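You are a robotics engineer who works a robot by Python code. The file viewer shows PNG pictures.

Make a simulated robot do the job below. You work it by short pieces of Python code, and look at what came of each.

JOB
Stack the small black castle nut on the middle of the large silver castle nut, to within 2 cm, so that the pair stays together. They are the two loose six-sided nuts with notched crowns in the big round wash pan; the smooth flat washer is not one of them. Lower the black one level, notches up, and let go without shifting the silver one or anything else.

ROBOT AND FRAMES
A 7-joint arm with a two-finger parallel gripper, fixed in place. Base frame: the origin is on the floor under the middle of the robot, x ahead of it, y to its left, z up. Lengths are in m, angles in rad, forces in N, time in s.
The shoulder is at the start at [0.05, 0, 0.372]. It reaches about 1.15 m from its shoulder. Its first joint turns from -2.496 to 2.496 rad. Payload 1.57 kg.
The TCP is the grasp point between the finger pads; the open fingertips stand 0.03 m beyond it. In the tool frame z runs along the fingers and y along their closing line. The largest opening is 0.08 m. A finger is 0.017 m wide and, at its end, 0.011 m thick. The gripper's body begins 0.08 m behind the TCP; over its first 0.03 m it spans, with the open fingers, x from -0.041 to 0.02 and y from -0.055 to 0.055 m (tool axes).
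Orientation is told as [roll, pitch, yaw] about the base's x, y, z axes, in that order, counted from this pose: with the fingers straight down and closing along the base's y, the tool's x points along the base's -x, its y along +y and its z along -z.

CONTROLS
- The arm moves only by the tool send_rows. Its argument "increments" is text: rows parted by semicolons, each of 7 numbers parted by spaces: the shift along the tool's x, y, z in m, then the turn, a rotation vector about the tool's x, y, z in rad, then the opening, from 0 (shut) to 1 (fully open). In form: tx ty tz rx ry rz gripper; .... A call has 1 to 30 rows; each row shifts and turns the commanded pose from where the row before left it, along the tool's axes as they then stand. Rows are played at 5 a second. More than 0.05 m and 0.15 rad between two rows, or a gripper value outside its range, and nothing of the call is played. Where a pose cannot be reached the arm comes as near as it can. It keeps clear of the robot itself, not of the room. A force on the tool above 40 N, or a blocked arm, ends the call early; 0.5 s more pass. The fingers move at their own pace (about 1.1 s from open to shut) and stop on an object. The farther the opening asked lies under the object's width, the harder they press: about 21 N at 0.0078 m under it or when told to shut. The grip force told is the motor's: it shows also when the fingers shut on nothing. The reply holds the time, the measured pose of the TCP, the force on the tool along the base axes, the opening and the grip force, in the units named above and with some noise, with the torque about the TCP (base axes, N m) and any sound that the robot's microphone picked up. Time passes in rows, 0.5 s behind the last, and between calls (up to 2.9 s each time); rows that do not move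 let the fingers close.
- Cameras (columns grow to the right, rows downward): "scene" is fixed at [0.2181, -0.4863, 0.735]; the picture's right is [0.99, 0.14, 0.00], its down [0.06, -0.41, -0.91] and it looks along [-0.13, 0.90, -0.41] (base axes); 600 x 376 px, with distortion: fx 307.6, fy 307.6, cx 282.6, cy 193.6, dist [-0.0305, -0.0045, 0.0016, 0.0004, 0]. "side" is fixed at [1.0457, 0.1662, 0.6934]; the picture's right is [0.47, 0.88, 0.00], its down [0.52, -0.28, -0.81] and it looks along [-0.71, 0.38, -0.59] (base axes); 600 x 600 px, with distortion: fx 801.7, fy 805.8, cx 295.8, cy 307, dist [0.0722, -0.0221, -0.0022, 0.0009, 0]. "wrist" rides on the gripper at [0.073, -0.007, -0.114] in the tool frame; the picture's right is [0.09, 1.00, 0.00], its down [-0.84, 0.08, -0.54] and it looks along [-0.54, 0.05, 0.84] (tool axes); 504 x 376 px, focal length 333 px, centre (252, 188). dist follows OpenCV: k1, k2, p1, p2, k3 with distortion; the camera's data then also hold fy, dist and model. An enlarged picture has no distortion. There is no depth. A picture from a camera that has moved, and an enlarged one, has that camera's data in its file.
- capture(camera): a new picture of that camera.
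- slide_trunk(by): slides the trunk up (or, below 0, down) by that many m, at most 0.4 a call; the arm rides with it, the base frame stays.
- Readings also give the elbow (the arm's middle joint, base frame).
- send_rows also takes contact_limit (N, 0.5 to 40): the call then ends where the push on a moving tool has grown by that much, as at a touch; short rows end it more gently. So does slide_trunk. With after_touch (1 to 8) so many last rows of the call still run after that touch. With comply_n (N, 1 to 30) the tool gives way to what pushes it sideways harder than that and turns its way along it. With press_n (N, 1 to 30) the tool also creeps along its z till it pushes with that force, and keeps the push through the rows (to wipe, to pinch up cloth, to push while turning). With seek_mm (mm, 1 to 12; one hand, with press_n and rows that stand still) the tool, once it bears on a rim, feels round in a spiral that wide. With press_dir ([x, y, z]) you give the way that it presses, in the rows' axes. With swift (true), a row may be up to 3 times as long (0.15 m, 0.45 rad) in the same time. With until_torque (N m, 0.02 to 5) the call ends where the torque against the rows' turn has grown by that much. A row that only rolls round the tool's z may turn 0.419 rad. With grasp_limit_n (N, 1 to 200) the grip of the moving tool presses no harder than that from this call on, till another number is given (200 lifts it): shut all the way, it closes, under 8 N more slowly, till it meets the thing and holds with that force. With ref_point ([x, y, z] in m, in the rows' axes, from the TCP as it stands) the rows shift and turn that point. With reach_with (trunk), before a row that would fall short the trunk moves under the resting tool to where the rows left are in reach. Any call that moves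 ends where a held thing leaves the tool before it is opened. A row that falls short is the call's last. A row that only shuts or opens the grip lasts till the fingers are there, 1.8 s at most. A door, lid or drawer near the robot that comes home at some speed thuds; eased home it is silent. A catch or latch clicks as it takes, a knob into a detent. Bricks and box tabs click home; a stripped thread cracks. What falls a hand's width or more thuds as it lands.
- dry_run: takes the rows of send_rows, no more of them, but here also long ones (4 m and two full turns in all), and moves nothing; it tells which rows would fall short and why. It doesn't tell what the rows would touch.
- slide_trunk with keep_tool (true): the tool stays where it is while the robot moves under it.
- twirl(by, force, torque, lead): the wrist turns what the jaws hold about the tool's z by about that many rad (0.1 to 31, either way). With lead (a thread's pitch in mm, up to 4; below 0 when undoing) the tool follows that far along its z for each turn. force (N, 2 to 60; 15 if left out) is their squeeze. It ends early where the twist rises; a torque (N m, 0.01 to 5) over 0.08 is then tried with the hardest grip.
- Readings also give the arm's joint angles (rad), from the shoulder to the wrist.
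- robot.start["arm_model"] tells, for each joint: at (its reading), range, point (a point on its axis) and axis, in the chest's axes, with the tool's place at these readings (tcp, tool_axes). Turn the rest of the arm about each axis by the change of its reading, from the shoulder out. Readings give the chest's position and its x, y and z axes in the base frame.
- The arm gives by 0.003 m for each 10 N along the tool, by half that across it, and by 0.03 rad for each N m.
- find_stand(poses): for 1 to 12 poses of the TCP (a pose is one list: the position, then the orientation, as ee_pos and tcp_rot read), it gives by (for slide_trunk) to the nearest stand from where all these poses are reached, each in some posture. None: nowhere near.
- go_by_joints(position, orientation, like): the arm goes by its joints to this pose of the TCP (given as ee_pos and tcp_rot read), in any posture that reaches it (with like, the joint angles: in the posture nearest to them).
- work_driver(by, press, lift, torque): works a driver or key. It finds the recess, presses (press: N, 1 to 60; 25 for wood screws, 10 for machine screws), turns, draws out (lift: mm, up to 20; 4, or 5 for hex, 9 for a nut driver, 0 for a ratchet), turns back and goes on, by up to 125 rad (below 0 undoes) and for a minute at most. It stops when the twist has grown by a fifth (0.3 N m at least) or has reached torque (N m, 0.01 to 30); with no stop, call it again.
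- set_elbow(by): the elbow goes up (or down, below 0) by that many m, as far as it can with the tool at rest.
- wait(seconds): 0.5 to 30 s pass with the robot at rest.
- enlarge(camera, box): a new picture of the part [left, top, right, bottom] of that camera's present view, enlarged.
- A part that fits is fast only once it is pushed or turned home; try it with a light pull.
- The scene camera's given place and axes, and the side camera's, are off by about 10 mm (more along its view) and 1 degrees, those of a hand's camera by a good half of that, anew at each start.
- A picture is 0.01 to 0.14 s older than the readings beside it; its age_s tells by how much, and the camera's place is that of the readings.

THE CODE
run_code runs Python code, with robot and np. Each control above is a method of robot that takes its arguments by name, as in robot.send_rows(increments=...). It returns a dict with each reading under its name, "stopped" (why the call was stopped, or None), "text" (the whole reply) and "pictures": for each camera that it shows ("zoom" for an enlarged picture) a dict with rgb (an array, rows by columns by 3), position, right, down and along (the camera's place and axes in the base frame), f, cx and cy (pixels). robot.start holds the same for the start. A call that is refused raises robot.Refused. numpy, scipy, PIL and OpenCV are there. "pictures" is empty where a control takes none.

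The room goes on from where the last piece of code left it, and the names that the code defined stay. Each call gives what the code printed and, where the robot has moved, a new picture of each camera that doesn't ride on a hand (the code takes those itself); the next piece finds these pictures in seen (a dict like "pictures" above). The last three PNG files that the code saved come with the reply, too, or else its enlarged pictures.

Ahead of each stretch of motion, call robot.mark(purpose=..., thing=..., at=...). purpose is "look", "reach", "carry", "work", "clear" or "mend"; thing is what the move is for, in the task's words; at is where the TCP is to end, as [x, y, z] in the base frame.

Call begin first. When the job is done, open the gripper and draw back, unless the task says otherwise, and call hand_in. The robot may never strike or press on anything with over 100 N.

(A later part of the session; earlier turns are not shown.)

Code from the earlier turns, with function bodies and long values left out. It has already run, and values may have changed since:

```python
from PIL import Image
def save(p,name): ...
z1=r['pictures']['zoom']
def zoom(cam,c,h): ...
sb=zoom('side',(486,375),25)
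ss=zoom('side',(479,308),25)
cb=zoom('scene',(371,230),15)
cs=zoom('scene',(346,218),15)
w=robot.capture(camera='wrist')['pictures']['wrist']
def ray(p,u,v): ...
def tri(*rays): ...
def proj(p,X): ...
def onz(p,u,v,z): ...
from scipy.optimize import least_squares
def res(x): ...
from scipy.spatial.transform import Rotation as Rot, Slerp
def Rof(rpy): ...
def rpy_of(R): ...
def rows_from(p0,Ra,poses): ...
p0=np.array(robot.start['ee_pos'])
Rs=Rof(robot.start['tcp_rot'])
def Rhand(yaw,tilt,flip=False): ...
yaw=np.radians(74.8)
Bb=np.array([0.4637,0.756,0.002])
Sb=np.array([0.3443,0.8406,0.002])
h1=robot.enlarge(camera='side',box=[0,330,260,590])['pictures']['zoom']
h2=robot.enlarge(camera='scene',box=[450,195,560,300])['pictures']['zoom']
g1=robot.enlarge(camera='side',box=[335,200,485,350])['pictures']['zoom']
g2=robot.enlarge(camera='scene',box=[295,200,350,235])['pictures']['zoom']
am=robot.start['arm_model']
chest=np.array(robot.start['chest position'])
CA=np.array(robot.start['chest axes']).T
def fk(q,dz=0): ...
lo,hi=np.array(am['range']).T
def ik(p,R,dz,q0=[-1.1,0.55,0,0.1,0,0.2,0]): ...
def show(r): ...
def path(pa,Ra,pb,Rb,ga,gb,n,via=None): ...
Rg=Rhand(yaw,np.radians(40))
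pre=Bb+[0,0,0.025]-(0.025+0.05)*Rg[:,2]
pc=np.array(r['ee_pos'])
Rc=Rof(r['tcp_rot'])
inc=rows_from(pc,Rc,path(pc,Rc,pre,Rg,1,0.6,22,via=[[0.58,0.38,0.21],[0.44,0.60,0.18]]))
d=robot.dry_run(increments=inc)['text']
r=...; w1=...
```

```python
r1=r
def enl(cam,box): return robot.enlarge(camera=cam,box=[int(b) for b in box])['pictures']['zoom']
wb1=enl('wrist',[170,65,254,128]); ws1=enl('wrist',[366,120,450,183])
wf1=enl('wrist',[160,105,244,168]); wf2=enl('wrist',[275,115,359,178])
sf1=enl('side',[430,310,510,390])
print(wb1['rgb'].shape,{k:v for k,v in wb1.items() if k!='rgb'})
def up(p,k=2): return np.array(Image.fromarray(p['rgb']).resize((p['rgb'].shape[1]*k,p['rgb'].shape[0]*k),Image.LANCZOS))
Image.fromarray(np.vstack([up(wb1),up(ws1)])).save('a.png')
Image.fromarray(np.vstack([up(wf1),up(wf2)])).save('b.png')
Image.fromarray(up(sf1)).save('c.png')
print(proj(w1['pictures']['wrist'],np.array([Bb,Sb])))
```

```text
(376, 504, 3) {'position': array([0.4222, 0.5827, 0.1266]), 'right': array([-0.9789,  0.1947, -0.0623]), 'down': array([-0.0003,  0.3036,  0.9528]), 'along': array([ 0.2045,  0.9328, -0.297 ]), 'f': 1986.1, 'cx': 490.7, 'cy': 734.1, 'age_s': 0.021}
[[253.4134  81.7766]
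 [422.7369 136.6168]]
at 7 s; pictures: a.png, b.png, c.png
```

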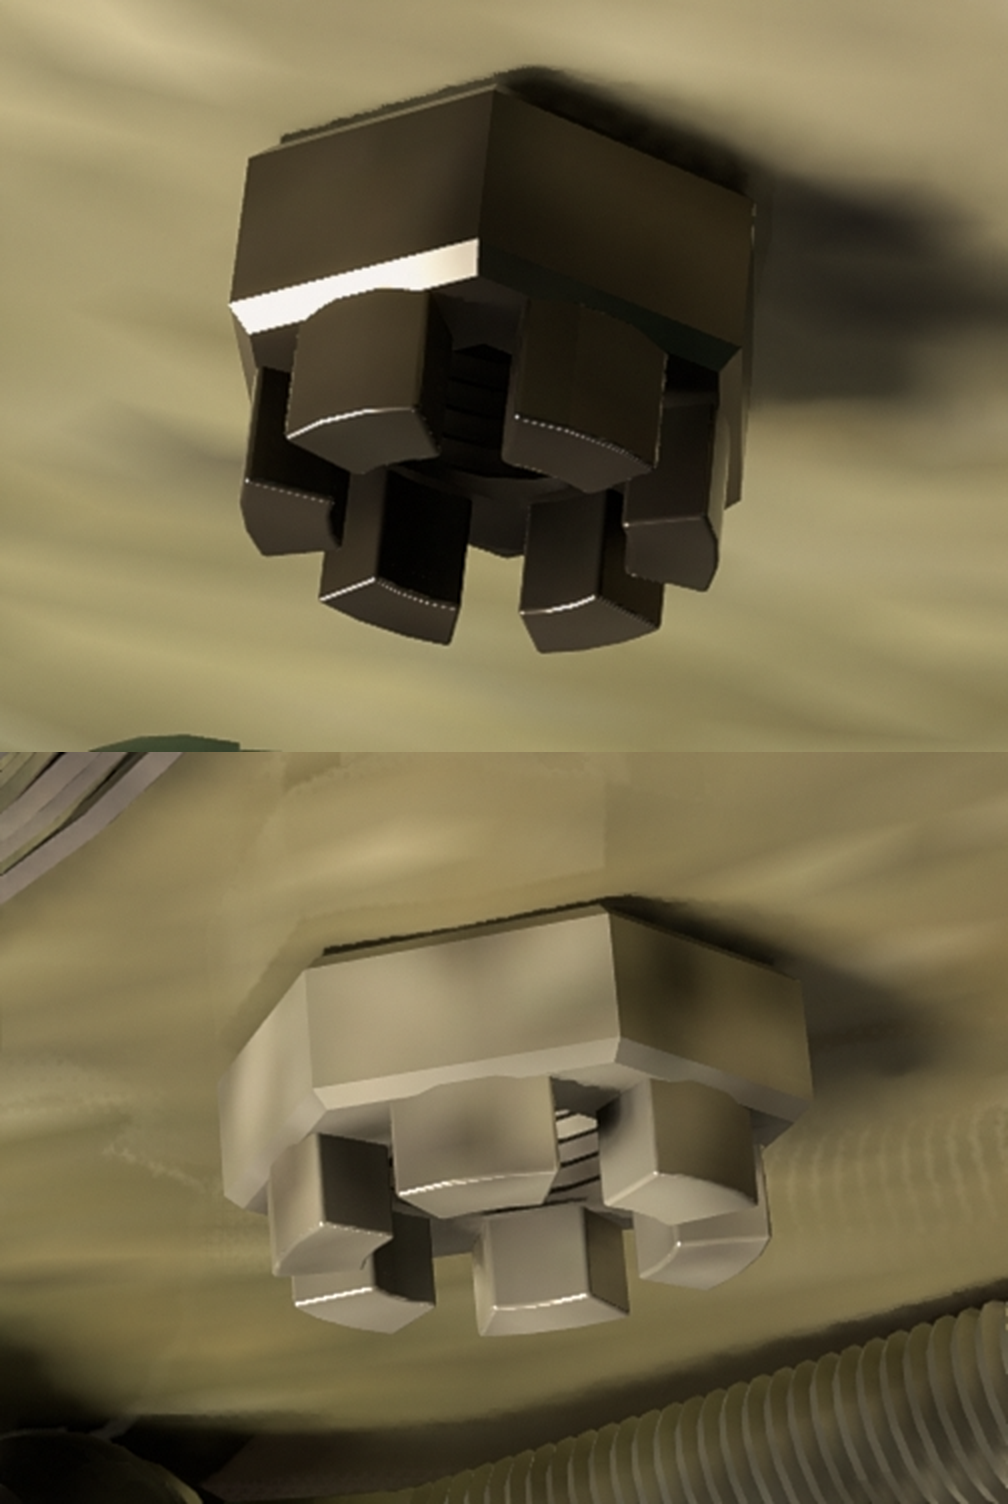

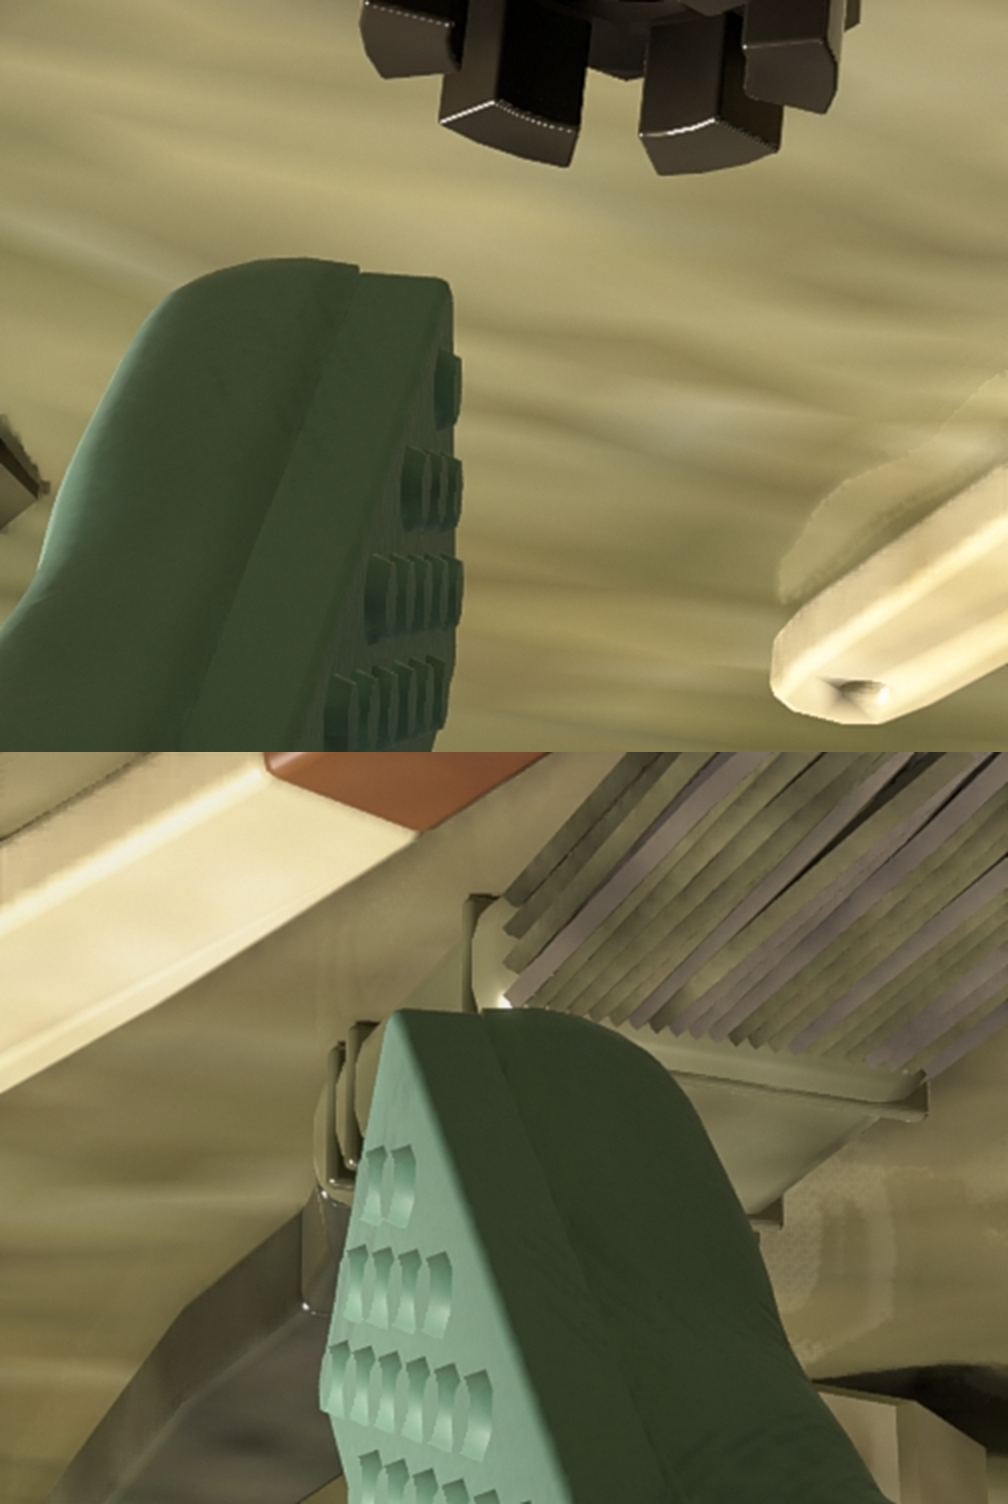

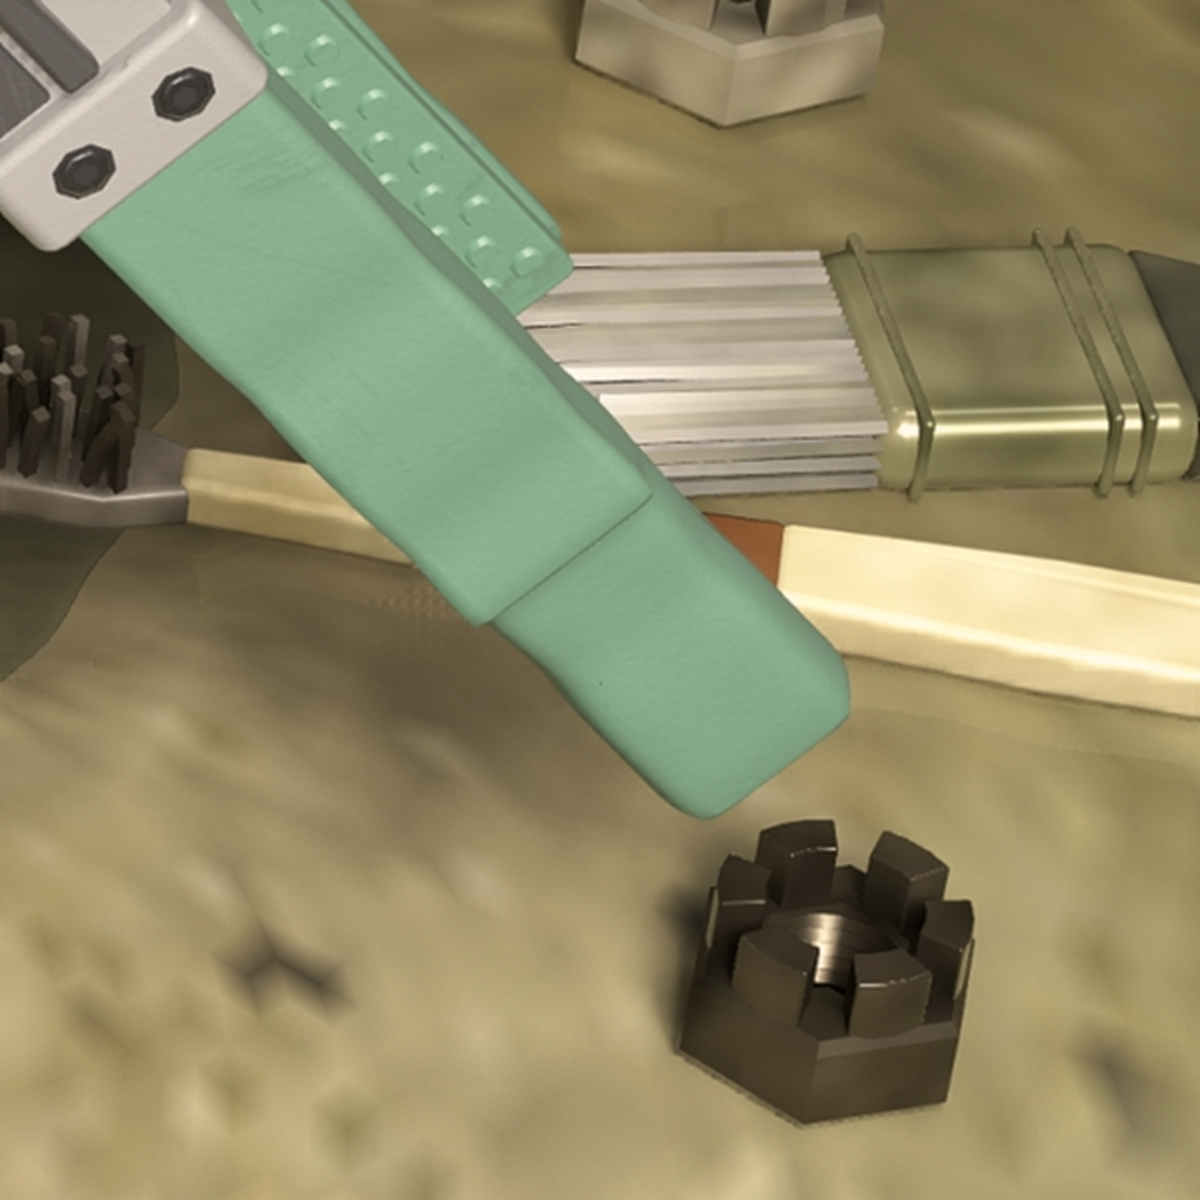

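```python
def crop(p,x0,y0,w,h,k): return np.array(Image.fromarray(p['rgb'][y0:y0+h,x0:x0+w]).resize((w*k,h*k),Image.LANCZOS))
def gam(a,g=0.6): return (255*(a/255.)**g).astype(np.uint8)
Image.fromarray(gam(crop(sb,150,150,300,300,3))).save('a.png')
Image.fromarray(crop(ss,150,150,300,300,3)).save('b.png')
Image.fromarray(np.hstack([gam(crop(cb,295,155,100,100,6)),crop(cs,265,160,100,100,6)])).save('c.png')
```

```text
at 7 s; pictures: a.png, b.png, c.png
```

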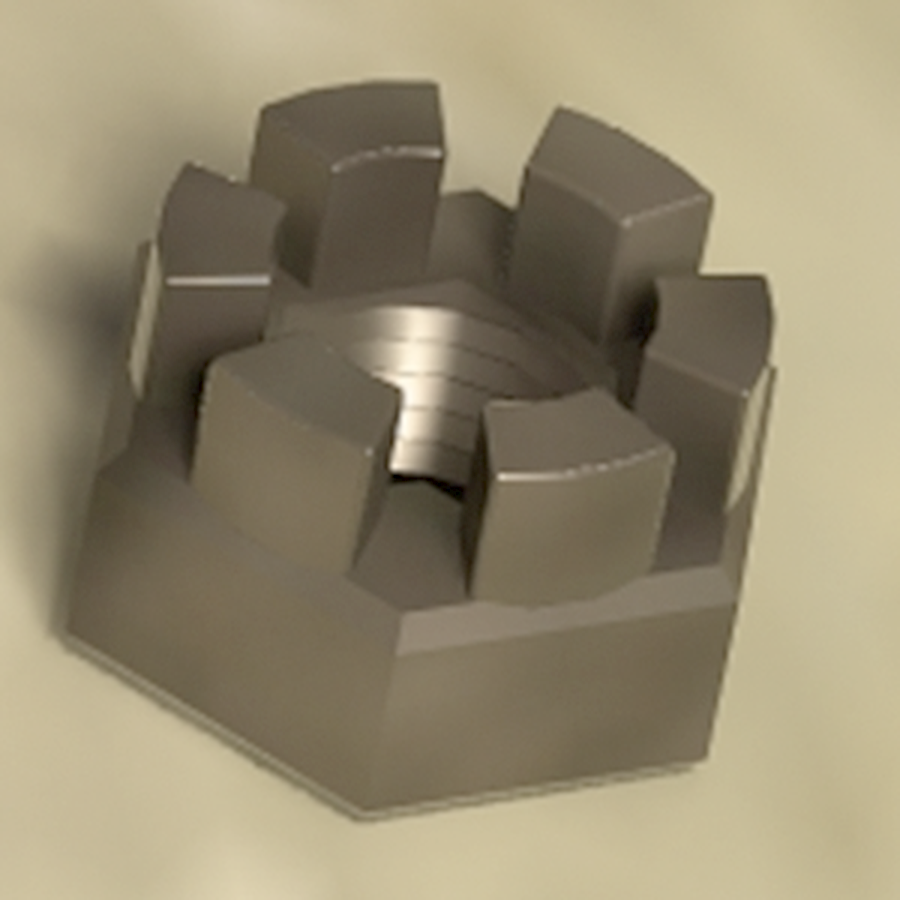

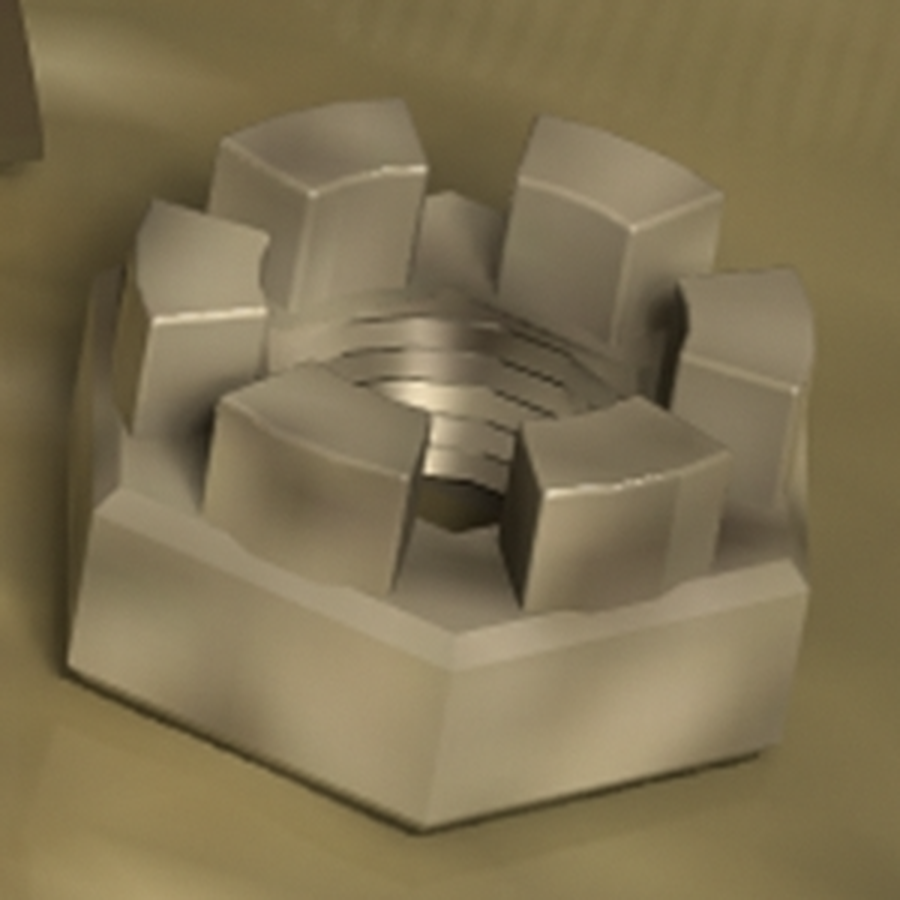

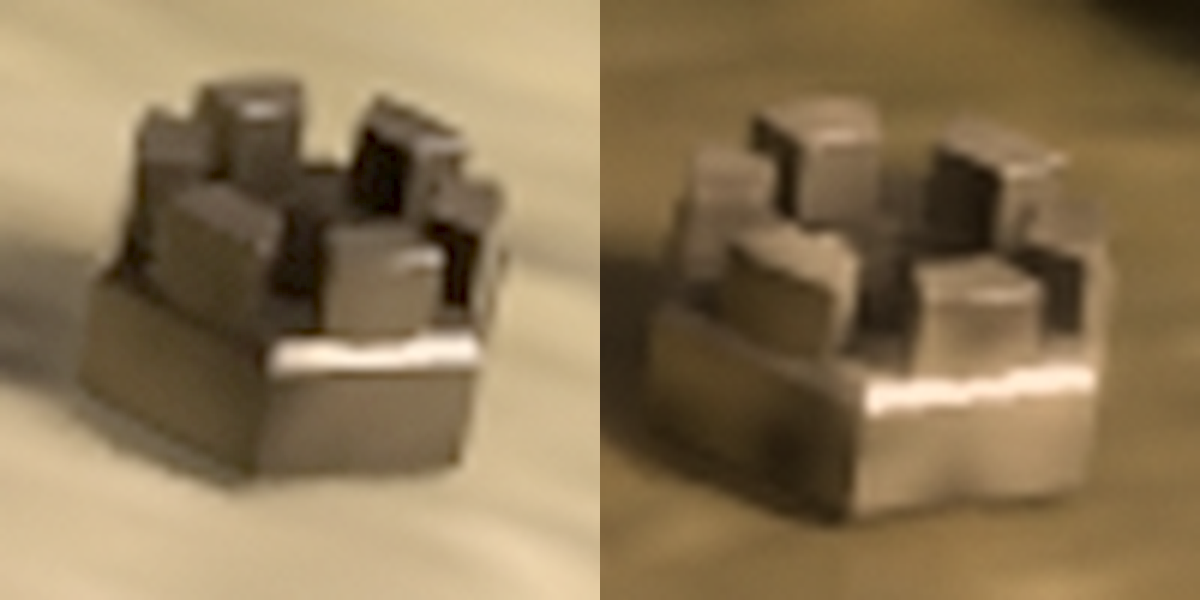

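```python
def camR(p):
    M=np.stack([p['right'],p['down'],p['along']],1);u,_,vt=np.linalg.svd(M);return u@vt
poses={0:(np.array(robot.start['ee_pos']),Rof(robot.start['tcp_rot']),0.0799),1:(np.array(r1['ee_pos']),Rof(r1['tcp_rot']),r1['width'])}
for k,p in ((0,w),(1,w1['pictures']['wrist']),(1,wb1),(1,ws1),(1,wf1),(1,wf2)):
    P,R,_=poses[k];print(R.T@(p['position']-P),Rot.from_matrix(R.T@camR(p)).as_rotvec())
mt=np.mean([poses[k][1].T@(p['position']-poses[k][0]) for k,p in ((0,w),(1,wb1))],0)
mR=Rot.from_matrix([poses[k][1].T@camR(p) for k,p in ((0,w),(1,wb1))]).mean().as_matrix()
obs=[]
def add(cam,p,pose,obj,txt,k=1,o=(0,0),sig=1.0):
    for it in txt.split(';'):
        n,u,v=it.split()
        obs.append((cam,p,pose,obj,n,o[0]+(float(u)+0.5)/k-0.5,o[1]+(float(v)+0.5)/k-0.5,sig))
add('side',sb,None,'B','L4 68 631;L5 365 812;L0 708 758;U4 99 473;U5 398 657;U0 735 603;U1 776 369;U3 139 243;O4- 211 366;O4+ 369 451;I4- 300 333;I4+ 401 388;O5- 497 476;O5+ 672 447;I5- 486 403;I5+ 597 388;O0- 743 393;O0+ 765 276;I0- 644 353;I0+ 657 278;O1- 711 196;O1+ 560 106;I1- 626 223;I1+ 529 167;O2- 437 83;O2+ 263 109;I2- 443 153;I2+ 333 168;O3- 190 162;O3+ 167 280;I3- 284 203;I3+ 271 279',3,(150,150))
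add('side',ss,None,'S','L4 68 665;L5 422 826;L0 779 741;U4 98 513;U5 452 671;U0 807 589;O4- 220 402;O4+ 407 476;I4- 311 362;I4+ 431 411;O5- 545 493;O5+ 730 451;I5- 522 424;I5+ 641 396;O0- 797 388;O0+ 793 268;I0- 683 355;I0+ 680 279;O1- 724 193;O1+ 541 116;I1- 634 229;I1+ 519 180;O2- 402 98;O2+ 221 141;I2- 427 168;I2+ 312 193;O3- 154 200;O3+ 154 320;I3- 268 235;I3+ 266 311',3,(150,150))
add('scene',cb,None,'B','L3 77 381;L4 251 478;L5 460 463;U4 272 372;U5 479 357;U3 95 288',6,(295,155),1.5)
add('scene',cs,None,'S','L4 252 518;L5 487 490;U4 266 412;U5 498 385;U3 52 320',6,(265,160),1.5)
add('wrist',wb1,1,'B','L4 494 91;U4 479 239;L5 249 158;U5 230 304;L3 755 203;U3 741 346;U2 741 501;O4- 416 407;O4+ 287 436;I4- 438 455;I4+ 363 474;O3+ 516 416;O3- 655 468;I3+ 504 461;I3- 587 493;O0- 320 600;O0+ 449 645;I0- 375 579;I0+ 459 607;O1- 540 654;O1+ 661 628;I1- 521 613;I1+ 596 597',2)
add('wrist',ws1,1,'S','L4 608 912;U4 620 1037;L5 305 969;U5 313 1089;L3 801 980;U3 813 1099;L0 219 1085;U0 225 1196;O4- 558 1168;O4+ 397 1194;O1- 481 1335;O1+ 629 1314;I1- 496 1309;I1+ 589 1295;O3+ 657 1173;O3- 757 1207;O5- 322 1225;O5+ 276 1272',2,(0,-376))
# finger tip corners: name = F, finger sign (tool y), corner sign (tool x)
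add('wrist',wf1,1,'F','F-+ 449 280',2,sig=2);add('wrist',wf2,1,'F','F++ 396 258',2,sig=2)
add('wrist',w,0,'F','F-+ 161 125.5;F++ 343 139.5',1,sig=1)
add('side',sf1,1,'F','F+- 576 270',2,sig=2)
add('side',h1,0,'F','F+- 318 456;F-- 43 569',1,sig=2)
add('scene',h2,0,'F','F++ 410 506;F+- 457 510',2,sig=1.5)
add('side',z1,None,'T','T0 467 358',sig=2);add('scene',cb,None,'T','T0 349 71',sig=2);add('wrist',wf1,1,'T','T0 857 692',2,sig=4)
def nutpt(sh,n):
    Rc,h2_,H,Ro,Ri,al=sh;k=int(n[1])
    if n[0] in 'LU':
        a=k*np.pi/3;return np.array([Rc*np.cos(a),Rc*np.sin(a),0 if n[0]=='L' else h2_])
    a=(k+.5)*np.pi/3+(al if n[2]=='+' else -al);rr=Ro if n[0]=='O' else Ri
    return np.array([rr*np.cos(a),rr*np.sin(a),H])
def nutR(v): return Rot.from_rotvec([v[3],v[4],0]).as_matrix()@Rot.from_rotvec([0,0,v[5]]).as_matrix()
d1=np.radians(1)
par={'side':(np.zeros(6),[.008,.008,.014,d1*.8,d1*.8,d1*.8]),'scene':(np.zeros(6),[.008,.008,.014,d1*.8,d1*.8,d1*.8]),'wrist':(np.zeros(6),[.005,.005,.008,d1*.5,d1*.5,d1*.5]),
 'B':(np.r_[Bb,0,0,np.radians(14.8)],[1,1,1,.05,.05,1]),'S':(np.r_[Sb,0,0,np.radians(21.3)],[1,1,1,.05,.05,1]),
 'shB':(np.array([.0132,.007,.016,.011,.007,.35]),[1]*6),'shS':(np.array([.016,.007,.016,.0135,.009,.35]),[1]*6),
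 'T0':(np.array([.48,.86,.007]),[1]*3),'F':(np.array([.008,0.0003,.03]),[.0007,.0006,.0007]),'fs':(np.zeros(3),[.003]*3),
 'p0':(np.zeros(6),[.001]*3+[.002]*3),'p1':(np.zeros(6),[.0004]*3+[.0015]*3)}
def toolpose(V,k):
    P,R,wd=poses[k];e=V['p%d'%k];return P+e[:3],Rot.from_rotvec(e[3:]).as_matrix()@R,wd
def campose(V,cam,p,k):
    if cam=='wrist':
        P,R,_=toolpose(V,k);c=P+R@mt;M=R@mR
    else: c=np.array(p['position']);M=camR(p)
    e=V[cam];return c+M@e[:3],M@Rot.from_rotvec(e[3:]).as_matrix()
def point(V,obj,n,k):
    if obj=='T': return V[n]
    if obj=='F':
        P,R,wd=toolpose(V,k);f=V['F'];return P+R@np.array([f[0]*(1 if n[2]=='+' else -1),(wd/2+f[1])*(1 if n[1]=='+' else -1),f[2]])
    X=V[obj][:3]+nutR(V[obj])@nutpt(V['sh'+obj[0]],n)
    return X
def pix(V,cam,p,k,X):
    c,M=campose(V,cam,p,k);d=M.T@(X-c);f=p['f']*(1+V['fs'][['side','scene','wrist'].index(cam)])
    return np.array([p['cx']+f*d[0]/d[2],p['cy']+f*d[1]/d[2]])
def solve(V0=None):
    keys=list(par);x0=np.concatenate([par[k][0] for k in keys]);sg=np.concatenate([par[k][1] for k in keys]);ix=np.cumsum([0]+[len(par[k][0]) for k in keys])
    un=lambda x:{k:x[ix[i]:ix[i+1]] for i,k in enumerate(keys)}
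    def f(x):
        V=un(x)
        return np.r_[np.concatenate([(pix(V,c,p,k,point(V,ob,n,k))-[u,v])/s for c,p,k,ob,n,u,v,s in obs]),(x-x0)/sg]
    xs=np.concatenate([(V0 or {}).get(k,par[k][0]) for k in keys])
    o=least_squares(f,xs,x_scale=np.minimum(sg,.01),max_nfev=15)
    cov=np.linalg.inv(o.jac.T@o.jac);V=un(o.x);E=un(np.sqrt(np.diag(cov)))
    e=np.linalg.norm(o.fun[:2*len(obs)].reshape(-1,2),axis=1);print('rms',np.sqrt((e**2).mean()),[(obs[i][0],obs[i][2],obs[i][3],obs[i][4],round(e[i],1)) for i in np.argsort(-e)[:5]])
    for k in keys: print(k,V[k],'+-',E[k])
    return V
V=solve()
```

```text
[ 0.0733 -0.0069 -0.1126] [-0.4628 -0.4229  1.4321]
[ 0.0712 -0.0058 -0.1146] [-0.4616 -0.423   1.4359]
[ 0.0712 -0.0058 -0.1146] [-0.4616 -0.423   1.4359]
[ 0.0712 -0.0058 -0.1146] [-0.4616 -0.423   1.4359]
[ 0.0712 -0.0058 -0.1146] [-0.4616 -0.423   1.4359]
[ 0.0712 -0.0058 -0.1146] [-0.4616 -0.423   1.4359]
rms 0.7573819804007453 [('side', None, 'B', 'O4-', np.float64(2.3)), ('wrist', 1, 'B', 'I4+', np.float64(2.1)), ('wrist', 1, 'S', 'O5+', np.float64(1.8)), ('wrist', 1, 'B', 'I3-', np.float64(1.7)), ('side', None, 'B', 'I4-', np.float64(1.7))]
side [-0.0029 -0.0017  0.0004 -0.0044 -0.0004 -0.0039] +- [0.0034 0.0025 0.0036 0.0027 0.0037 0.0036]
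scene [ 0.0029 -0.005   0.0168 -0.0084  0.0155 -0.0137] +- [0.0061 0.0046 0.0041 0.0026 0.0038 0.0046]
wrist [ 0.0003  0.001   0.0058 -0.0026 -0.0035  0.0117] +- [0.0005 0.0008 0.001  0.0043 0.0032 0.003 ]
B [0.481  0.7349 0.021  0.0007 0.0055 0.2612] +- [0.0005 0.0008 0.0008 0.0041 0.0042 0.0031]
S [ 0.3656  0.8158  0.0215 -0.0018  0.0042  0.3846] +- [0.0006 0.001  0.0009 0.0043 0.0041 0.0032]
shB [0.0127 0.0072 0.0138 0.0104 0.0067 0.3159] +- [0.     0.0001 0.0001 0.     0.     0.002 ]
shS [0.0156 0.0073 0.0139 0.0128 0.0083 0.3171] +- [0.0001 0.0001 0.0001 0.     0.     0.0021]
T0 [0.4969 0.8353 0.0247] +- [0.0007 0.0014 0.0011]
F [0.0081 0.0009 0.03  ] +- [0.0002 0.0002 0.0007]
fs [0.     0.0004 0.0001] +- [0.0028 0.0028 0.0028]
p0 [ 0.0001 -0.     -0.      0.0003 -0.      0.0004] +- [0.0009 0.001  0.0009 0.002  0.002  0.002 ]
p1 [-0.     -0.     -0.      0.0001  0.0003 -0.0002] +- [0.0004 0.0004 0.0004 0.0015 0.0015 0.0015]
at 7 s; pictures: none, as the robot has not moved
```

```python
fw=np.array([np.cos(yaw),np.sin(yaw),0])
def grasp_of(Bv,R,clear=0.002):
    corner=Bv[:3]+[0,0,-0.0012+clear]-0.0008*fw
    return corner-R@np.array([0.0085,0,0.03])
G=grasp_of(V['B'],Rg);print(G)
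near=G+[0,0,0.008]-0.005*Rg[:,2]
robot.mark(purpose='reach',thing='small black castle nut',at=G.tolist())
pc,Rc,_=poses[1]
inc=rows_from(pc,Rc,path(pc,Rc,near,Rg,0.6,0.5,7,via=[near+[0,0,0.005]-0.02*Rg[:,2]]))
r2=robot.send_rows(increments=inc);show(r2)
poses[2]=(np.array(r2['ee_pos']),Rof(r2['tcp_rot']),r2['width']);par['p2']=(np.zeros(6),[.0007]*3+[.0015]*3);V['p2']=np.zeros(6)
w2=robot.capture(camera='wrist')['pictures']['wrist']
print(near,poses[2][1].T@(w2['position']-poses[2][0]),Rot.from_matrix(poses[2][1].T@camR(w2)).as_rotvec())
c=pix(V,'wrist',w2,2,V['B'][:3]+[0,0,.008]);print(c)
wb2=enl('wrist',[c[0]-68,c[1]-45,c[0]+68,c[1]+57])
sf2=enl('side',[455,340,515,400])
Image.fromarray(gam(up(wb2,3),.8)).save('a.png');Image.fromarray(up(sf2)).save('b.png');save(w2,'c.png')
```

```text
[0.4775 0.7219 0.0503]
{'t': 8.7, 'ee_pos': [0.4759, 0.7199, 0.0629], 'tcp_rot': [0.005, -0.695, 1.303], 'force': [0.6, -0.1, 1.0], 'width': 0.0399, 'gripper_force': 0.2, 'joint angles': [-1.55, 0.567, 0.401, 0.113, 0.881, 0.187, -1.178], 'stopped': None, 'trunk travel left (down, up)': [-0.032, 0.178]}
[0.4766 0.7188 0.0621] [ 0.0734 -0.006  -0.1133] [-0.4615 -0.4243  1.4331]
[250.7856 124.0582]
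at 9 s; pictures: scene, side, a.png, b.png, c.png
```

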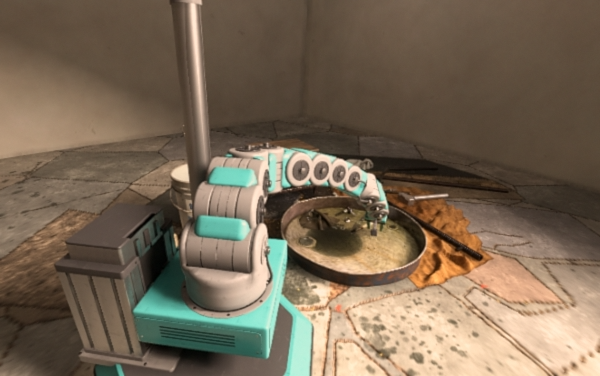

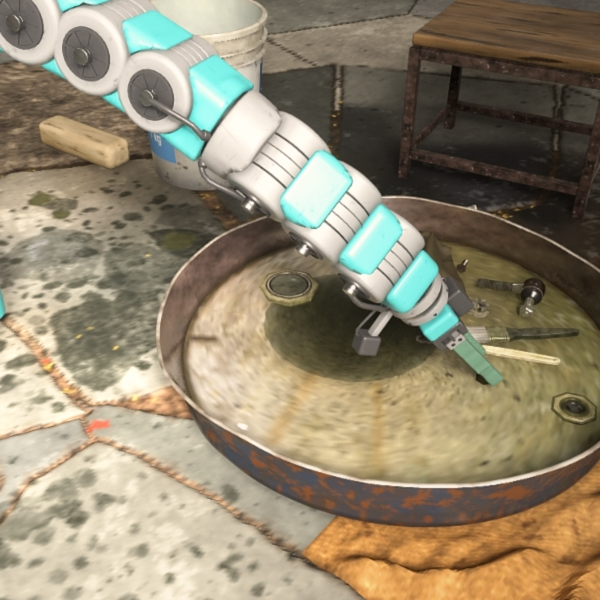

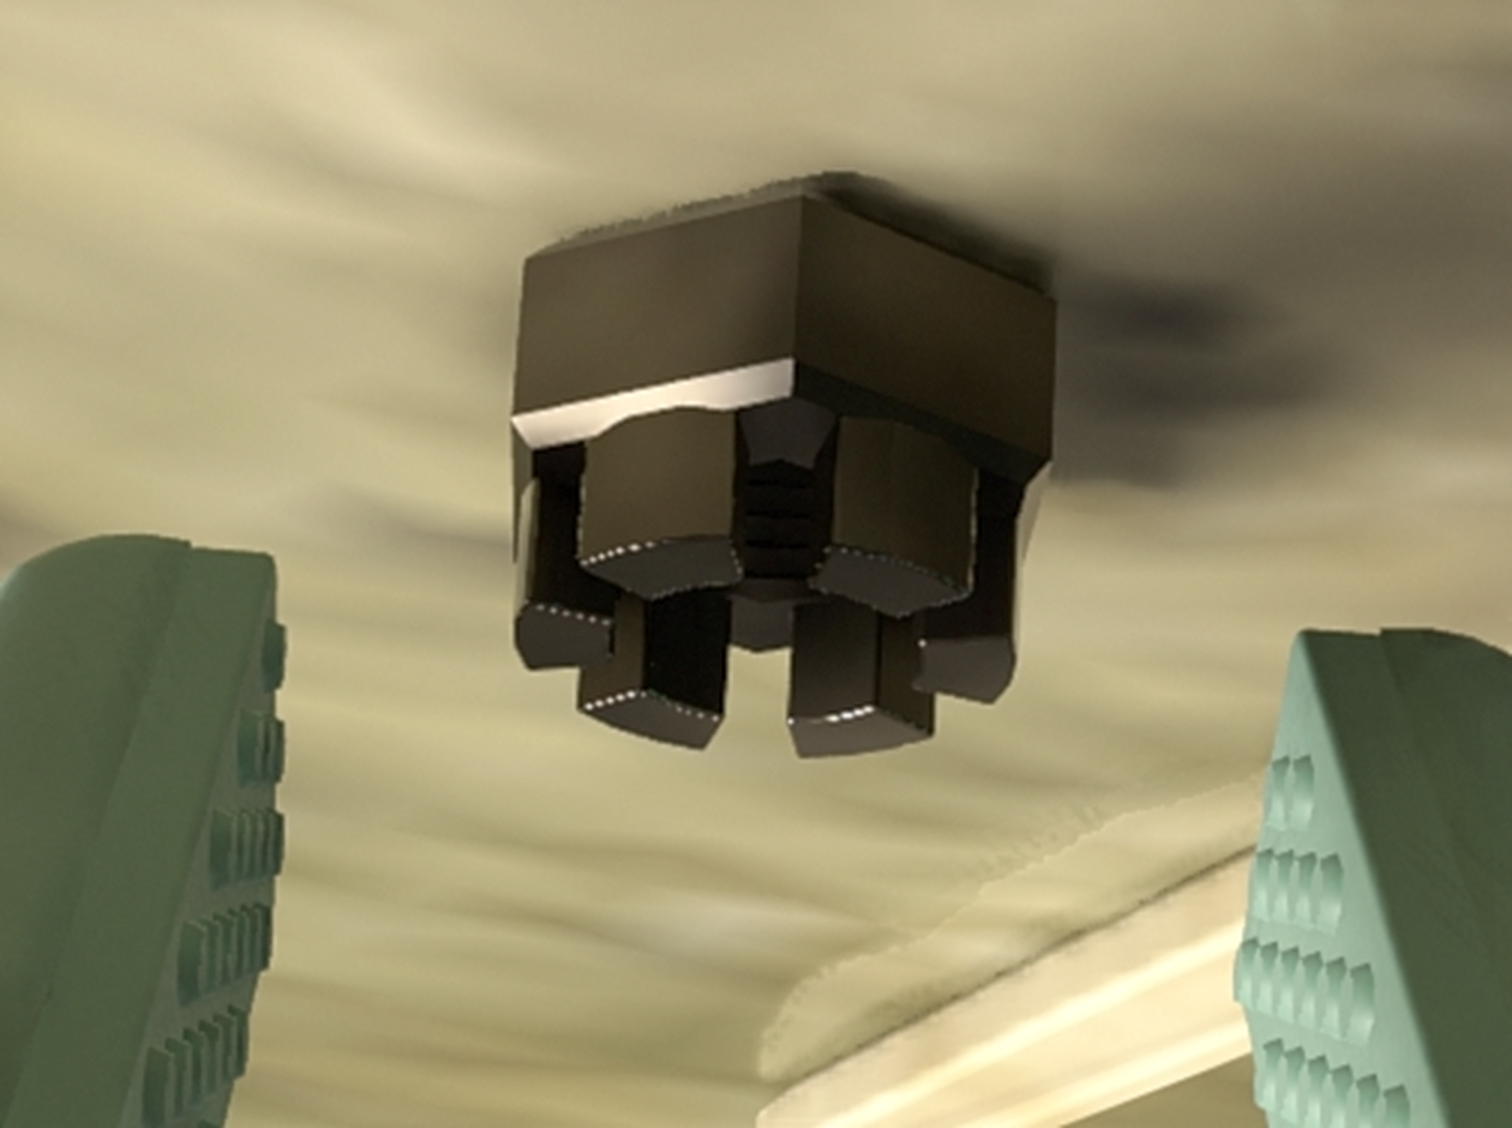

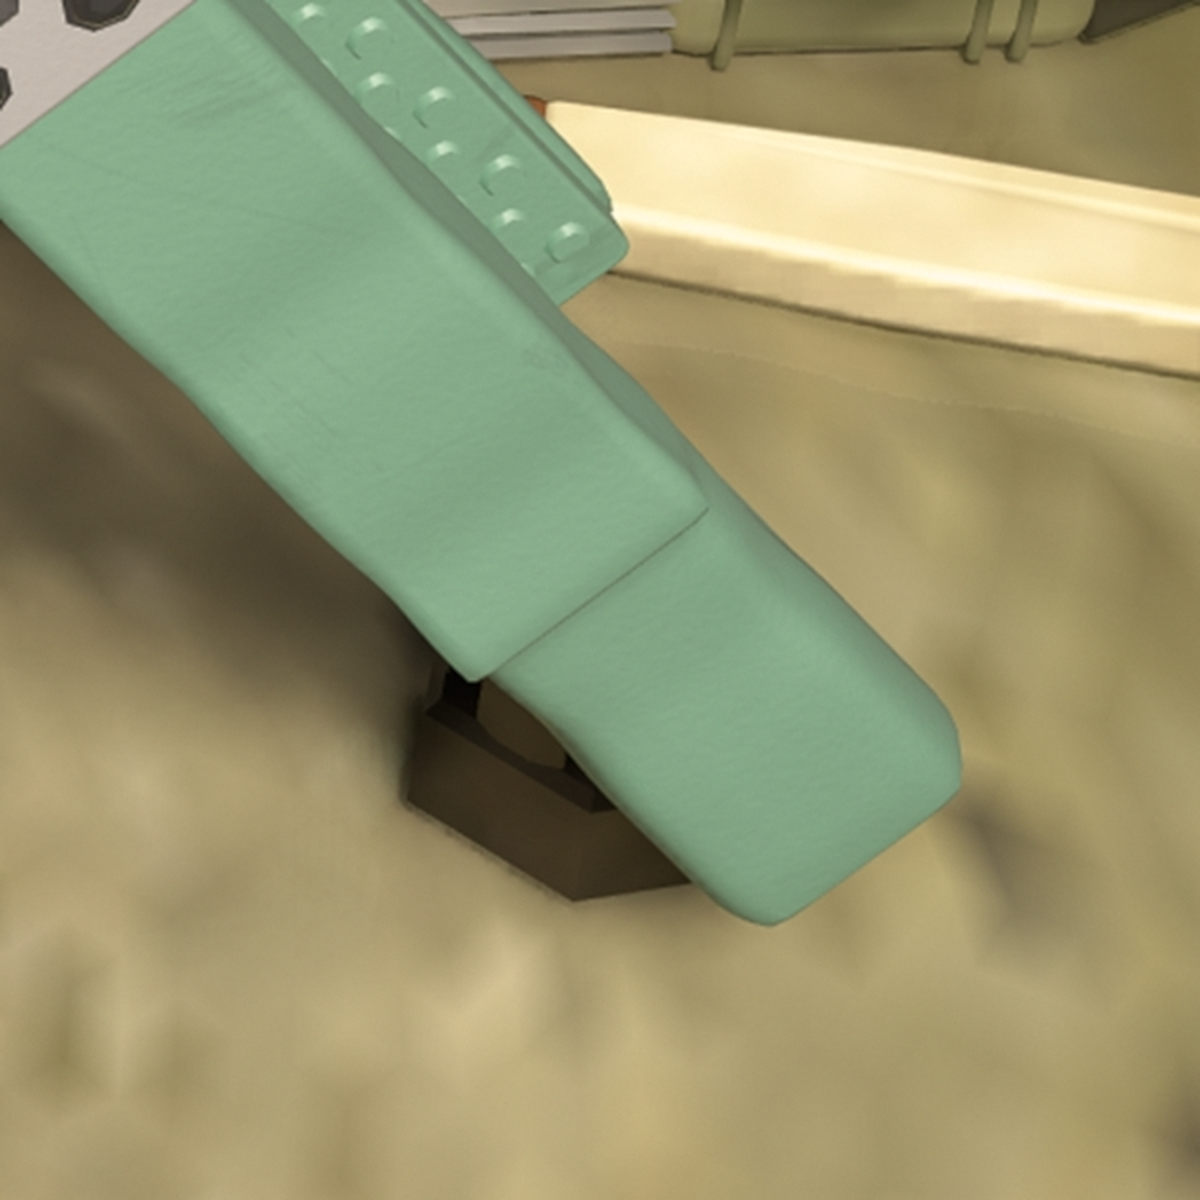

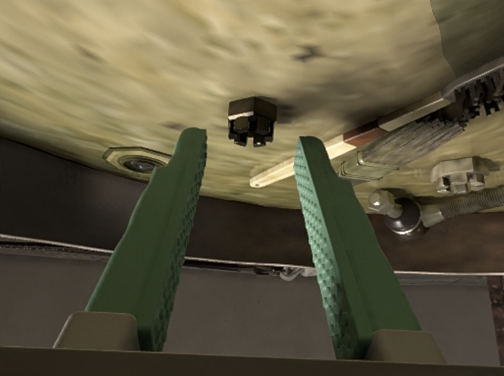

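```python
add('wrist',wb2,2,'B','L4 803 195;U4 793 359;L5 526 260;U5 513 417;L3 1056 299;U3 1053 460;O4- 729 540;O4+ 579 566;I4- 742 579;I4+ 648 599;O3+ 828 548;O3- 972 598;I3+ 809 586;I3- 899 617;O0- 578 710;O0+ 705 749;I0- 642 691;I0+ 724 718;O1- 800 758;O1+ 934 735;I1- 789 721;I1+ 875 708',3)
add('wrist',wb2,2,'F','F-+ 273 554;F++ 1299 630',3,sig=1.5)
add('side',sf2,2,'F','F+- 632 250',2,sig=2)
par['p1']=(np.zeros(6),[.0008]*3+[.002]*3)
V=solve(V)
P2,R2,_=toolpose(V,2)
G=grasp_of(V['B'],Rg);print('G',G,'P2',P2,G-P2, rpy_of(R2))
print('nut in tool',R2.T@(V['B'][:3]-P2))
for n in ('F++','F-+'): 
    d=point(V,'F',n,2)-V['B'][:3];print(n,d@fw,d@Rg[:,1],d[2])
```

```text
rms 0.780696371105642 [('side', None, 'B', 'O4-', np.float64(2.4)), ('wrist', 2, 'B', 'O3+', np.float64(2.4)), ('wrist', 1, 'B', 'I4+', np.float64(2.3)), ('wrist', 1, 'B', 'I3-', np.float64(1.9)), ('wrist', 1, 'S', 'O5+', np.float64(1.8))]
side [-0.0027 -0.0018 -0.0007 -0.0039 -0.0002 -0.0042] +- [0.0034 0.0024 0.0036 0.0026 0.0036 0.0034]
scene [ 0.0025 -0.0046  0.016  -0.0074  0.0156 -0.0135] +- [0.0061 0.0045 0.0042 0.0026 0.0038 0.0045]
wrist [ 0.0003  0.0006  0.0058 -0.0051 -0.0034  0.0117] +- [0.0005 0.0008 0.0009 0.0042 0.0033 0.0027]
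B [0.4809 0.7358 0.0213 0.0003 0.006  0.2614] +- [0.0006 0.0008 0.0008 0.004  0.0038 0.003 ]
S [ 0.3655  0.8168  0.0219 -0.0008  0.0042  0.3845] +- [0.0007 0.0009 0.0009 0.0042 0.004  0.0032]
shB [0.0127 0.0073 0.0139 0.0104 0.0067 0.3178] +- [0.     0.0001 0.0001 0.     0.     0.0018]
shS [0.0156 0.0073 0.0139 0.0128 0.0083 0.3171] +- [0.0001 0.0001 0.0001 0.     0.     0.0021]
T0 [0.4968 0.8363 0.0251] +- [0.0008 0.0014 0.0011]
F [0.0081 0.0009 0.03  ] +- [0.0002 0.0001 0.0007]
fs [-0.      0.0003  0.0002] +- [0.0028 0.0028 0.0028]
p0 [ 0.0001  0.      0.      0.0003 -0.      0.0004] +- [0.0009 0.001  0.0009 0.002  0.002  0.002 ]
p1 [-0.0001  0.0007  0.0004 -0.0008  0.0007 -0.0003] +- [0.0005 0.0005 0.0005 0.0018 0.0018 0.0018]
p2 [ 0.     -0.0006 -0.0003  0.0007 -0.0001  0.    ] +- [0.0005 0.0005 0.0005 0.0014 0.0014 0.0014]
G [0.4774 0.7227 0.0505] P2 [0.4759 0.7193 0.0626] [ 0.0014  0.0033 -0.012 ] [ 0.0051 -0.6957  1.303 ]
nut in tool [ 0.0133 -0.0007  0.0427]
F++ -0.004230128543129251 0.021520212186782635 0.013146645863642687
F-+ -0.004200286798932027 -0.02025073262011094 0.012984490454675039
at 9 s; pictures: none, as the robot has not moved
```

```python
robot.mark(purpose='reach',thing='small black castle nut',at=G.tolist())
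r=robot.send_rows(increments=rows_from(P2,R2,path(P2,R2,G,R2,0.5,0.5,4)),contact_limit=5);show(r)
if not r['stopped']:
    r3=robot.send_rows(increments='0 0 0 0 0 0 0',grasp_limit_n=14);show(r3);print(r3['text'])
    poses[3]=(np.array(r3['ee_pos']),Rof(r3['tcp_rot']),r3['width']);par['p3']=(np.zeros(6),[.0007]*3+[.0015]*3);V['p3']=np.zeros(6)
    wb3=enl('wrist',[200,108,304,186]);sf3=enl('side',[460,350,510,400])
    Image.fromarray(gam(up(wb3,3),.7)).save('a.png');Image.fromarray(up(sf3)).save('b.png')
```

```text
{'t': 9.9, 'ee_pos': [0.4757, 0.7233, 0.0509], 'tcp_rot': [0.005, -0.695, 1.303], 'force': [0.5, -0.9, -0.1], 'width': 0.0399, 'gripper_force': 0.1, 'joint angles': [-1.477, 0.567, 0.351, 0.12, 0.902, 0.173, -1.196], 'stopped': None, 'trunk travel left (down, up)': [-0.032, 0.178]}
{'t': 11.4, 'ee_pos': [0.4775, 0.7219, 0.052], 'tcp_rot': [-0.003, -0.695, 1.308], 'force': [0.2, -0.4, 1.5], 'width': 0.0246, 'gripper_force': 12.2, 'joint angles': [-1.475, 0.565, 0.349, 0.12, 0.894, 0.171, -1.192], 'stopped': None, 'trunk travel left (down, up)': [-0.032, 0.178]}
t: 11.4
ee_pos: [0.4775, 0.7219, 0.052]
tcp_rot: [-0.003, -0.695, 1.308]
force: [0.2, -0.4, 1.5]
mean force: [-0.05, -0.04, 0.51]
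ft_torque: [0.01, -0.01, -0.03]
width: 0.0246
gripper_force: 12.2
joint angles: [-1.475, 0.565, 0.349, 0.12, 0.894, 0.171, -1.192]
elbow: [0.2979, 0.427, 0.3917]
joints allow a turn about the tool's z of: [4.189, -0.524]
trunk travel left (down, up): [-0.032, 0.178]
chest position: [0.0004, 0.002, 0.3952]
chest axes: [[1.0, 0.0, -0.0011], [0.0, 1.0, -0.0043], [0.0011, 0.0043, 1.0]]
at 11 s; pictures: scene, side, a.png, b.png
```

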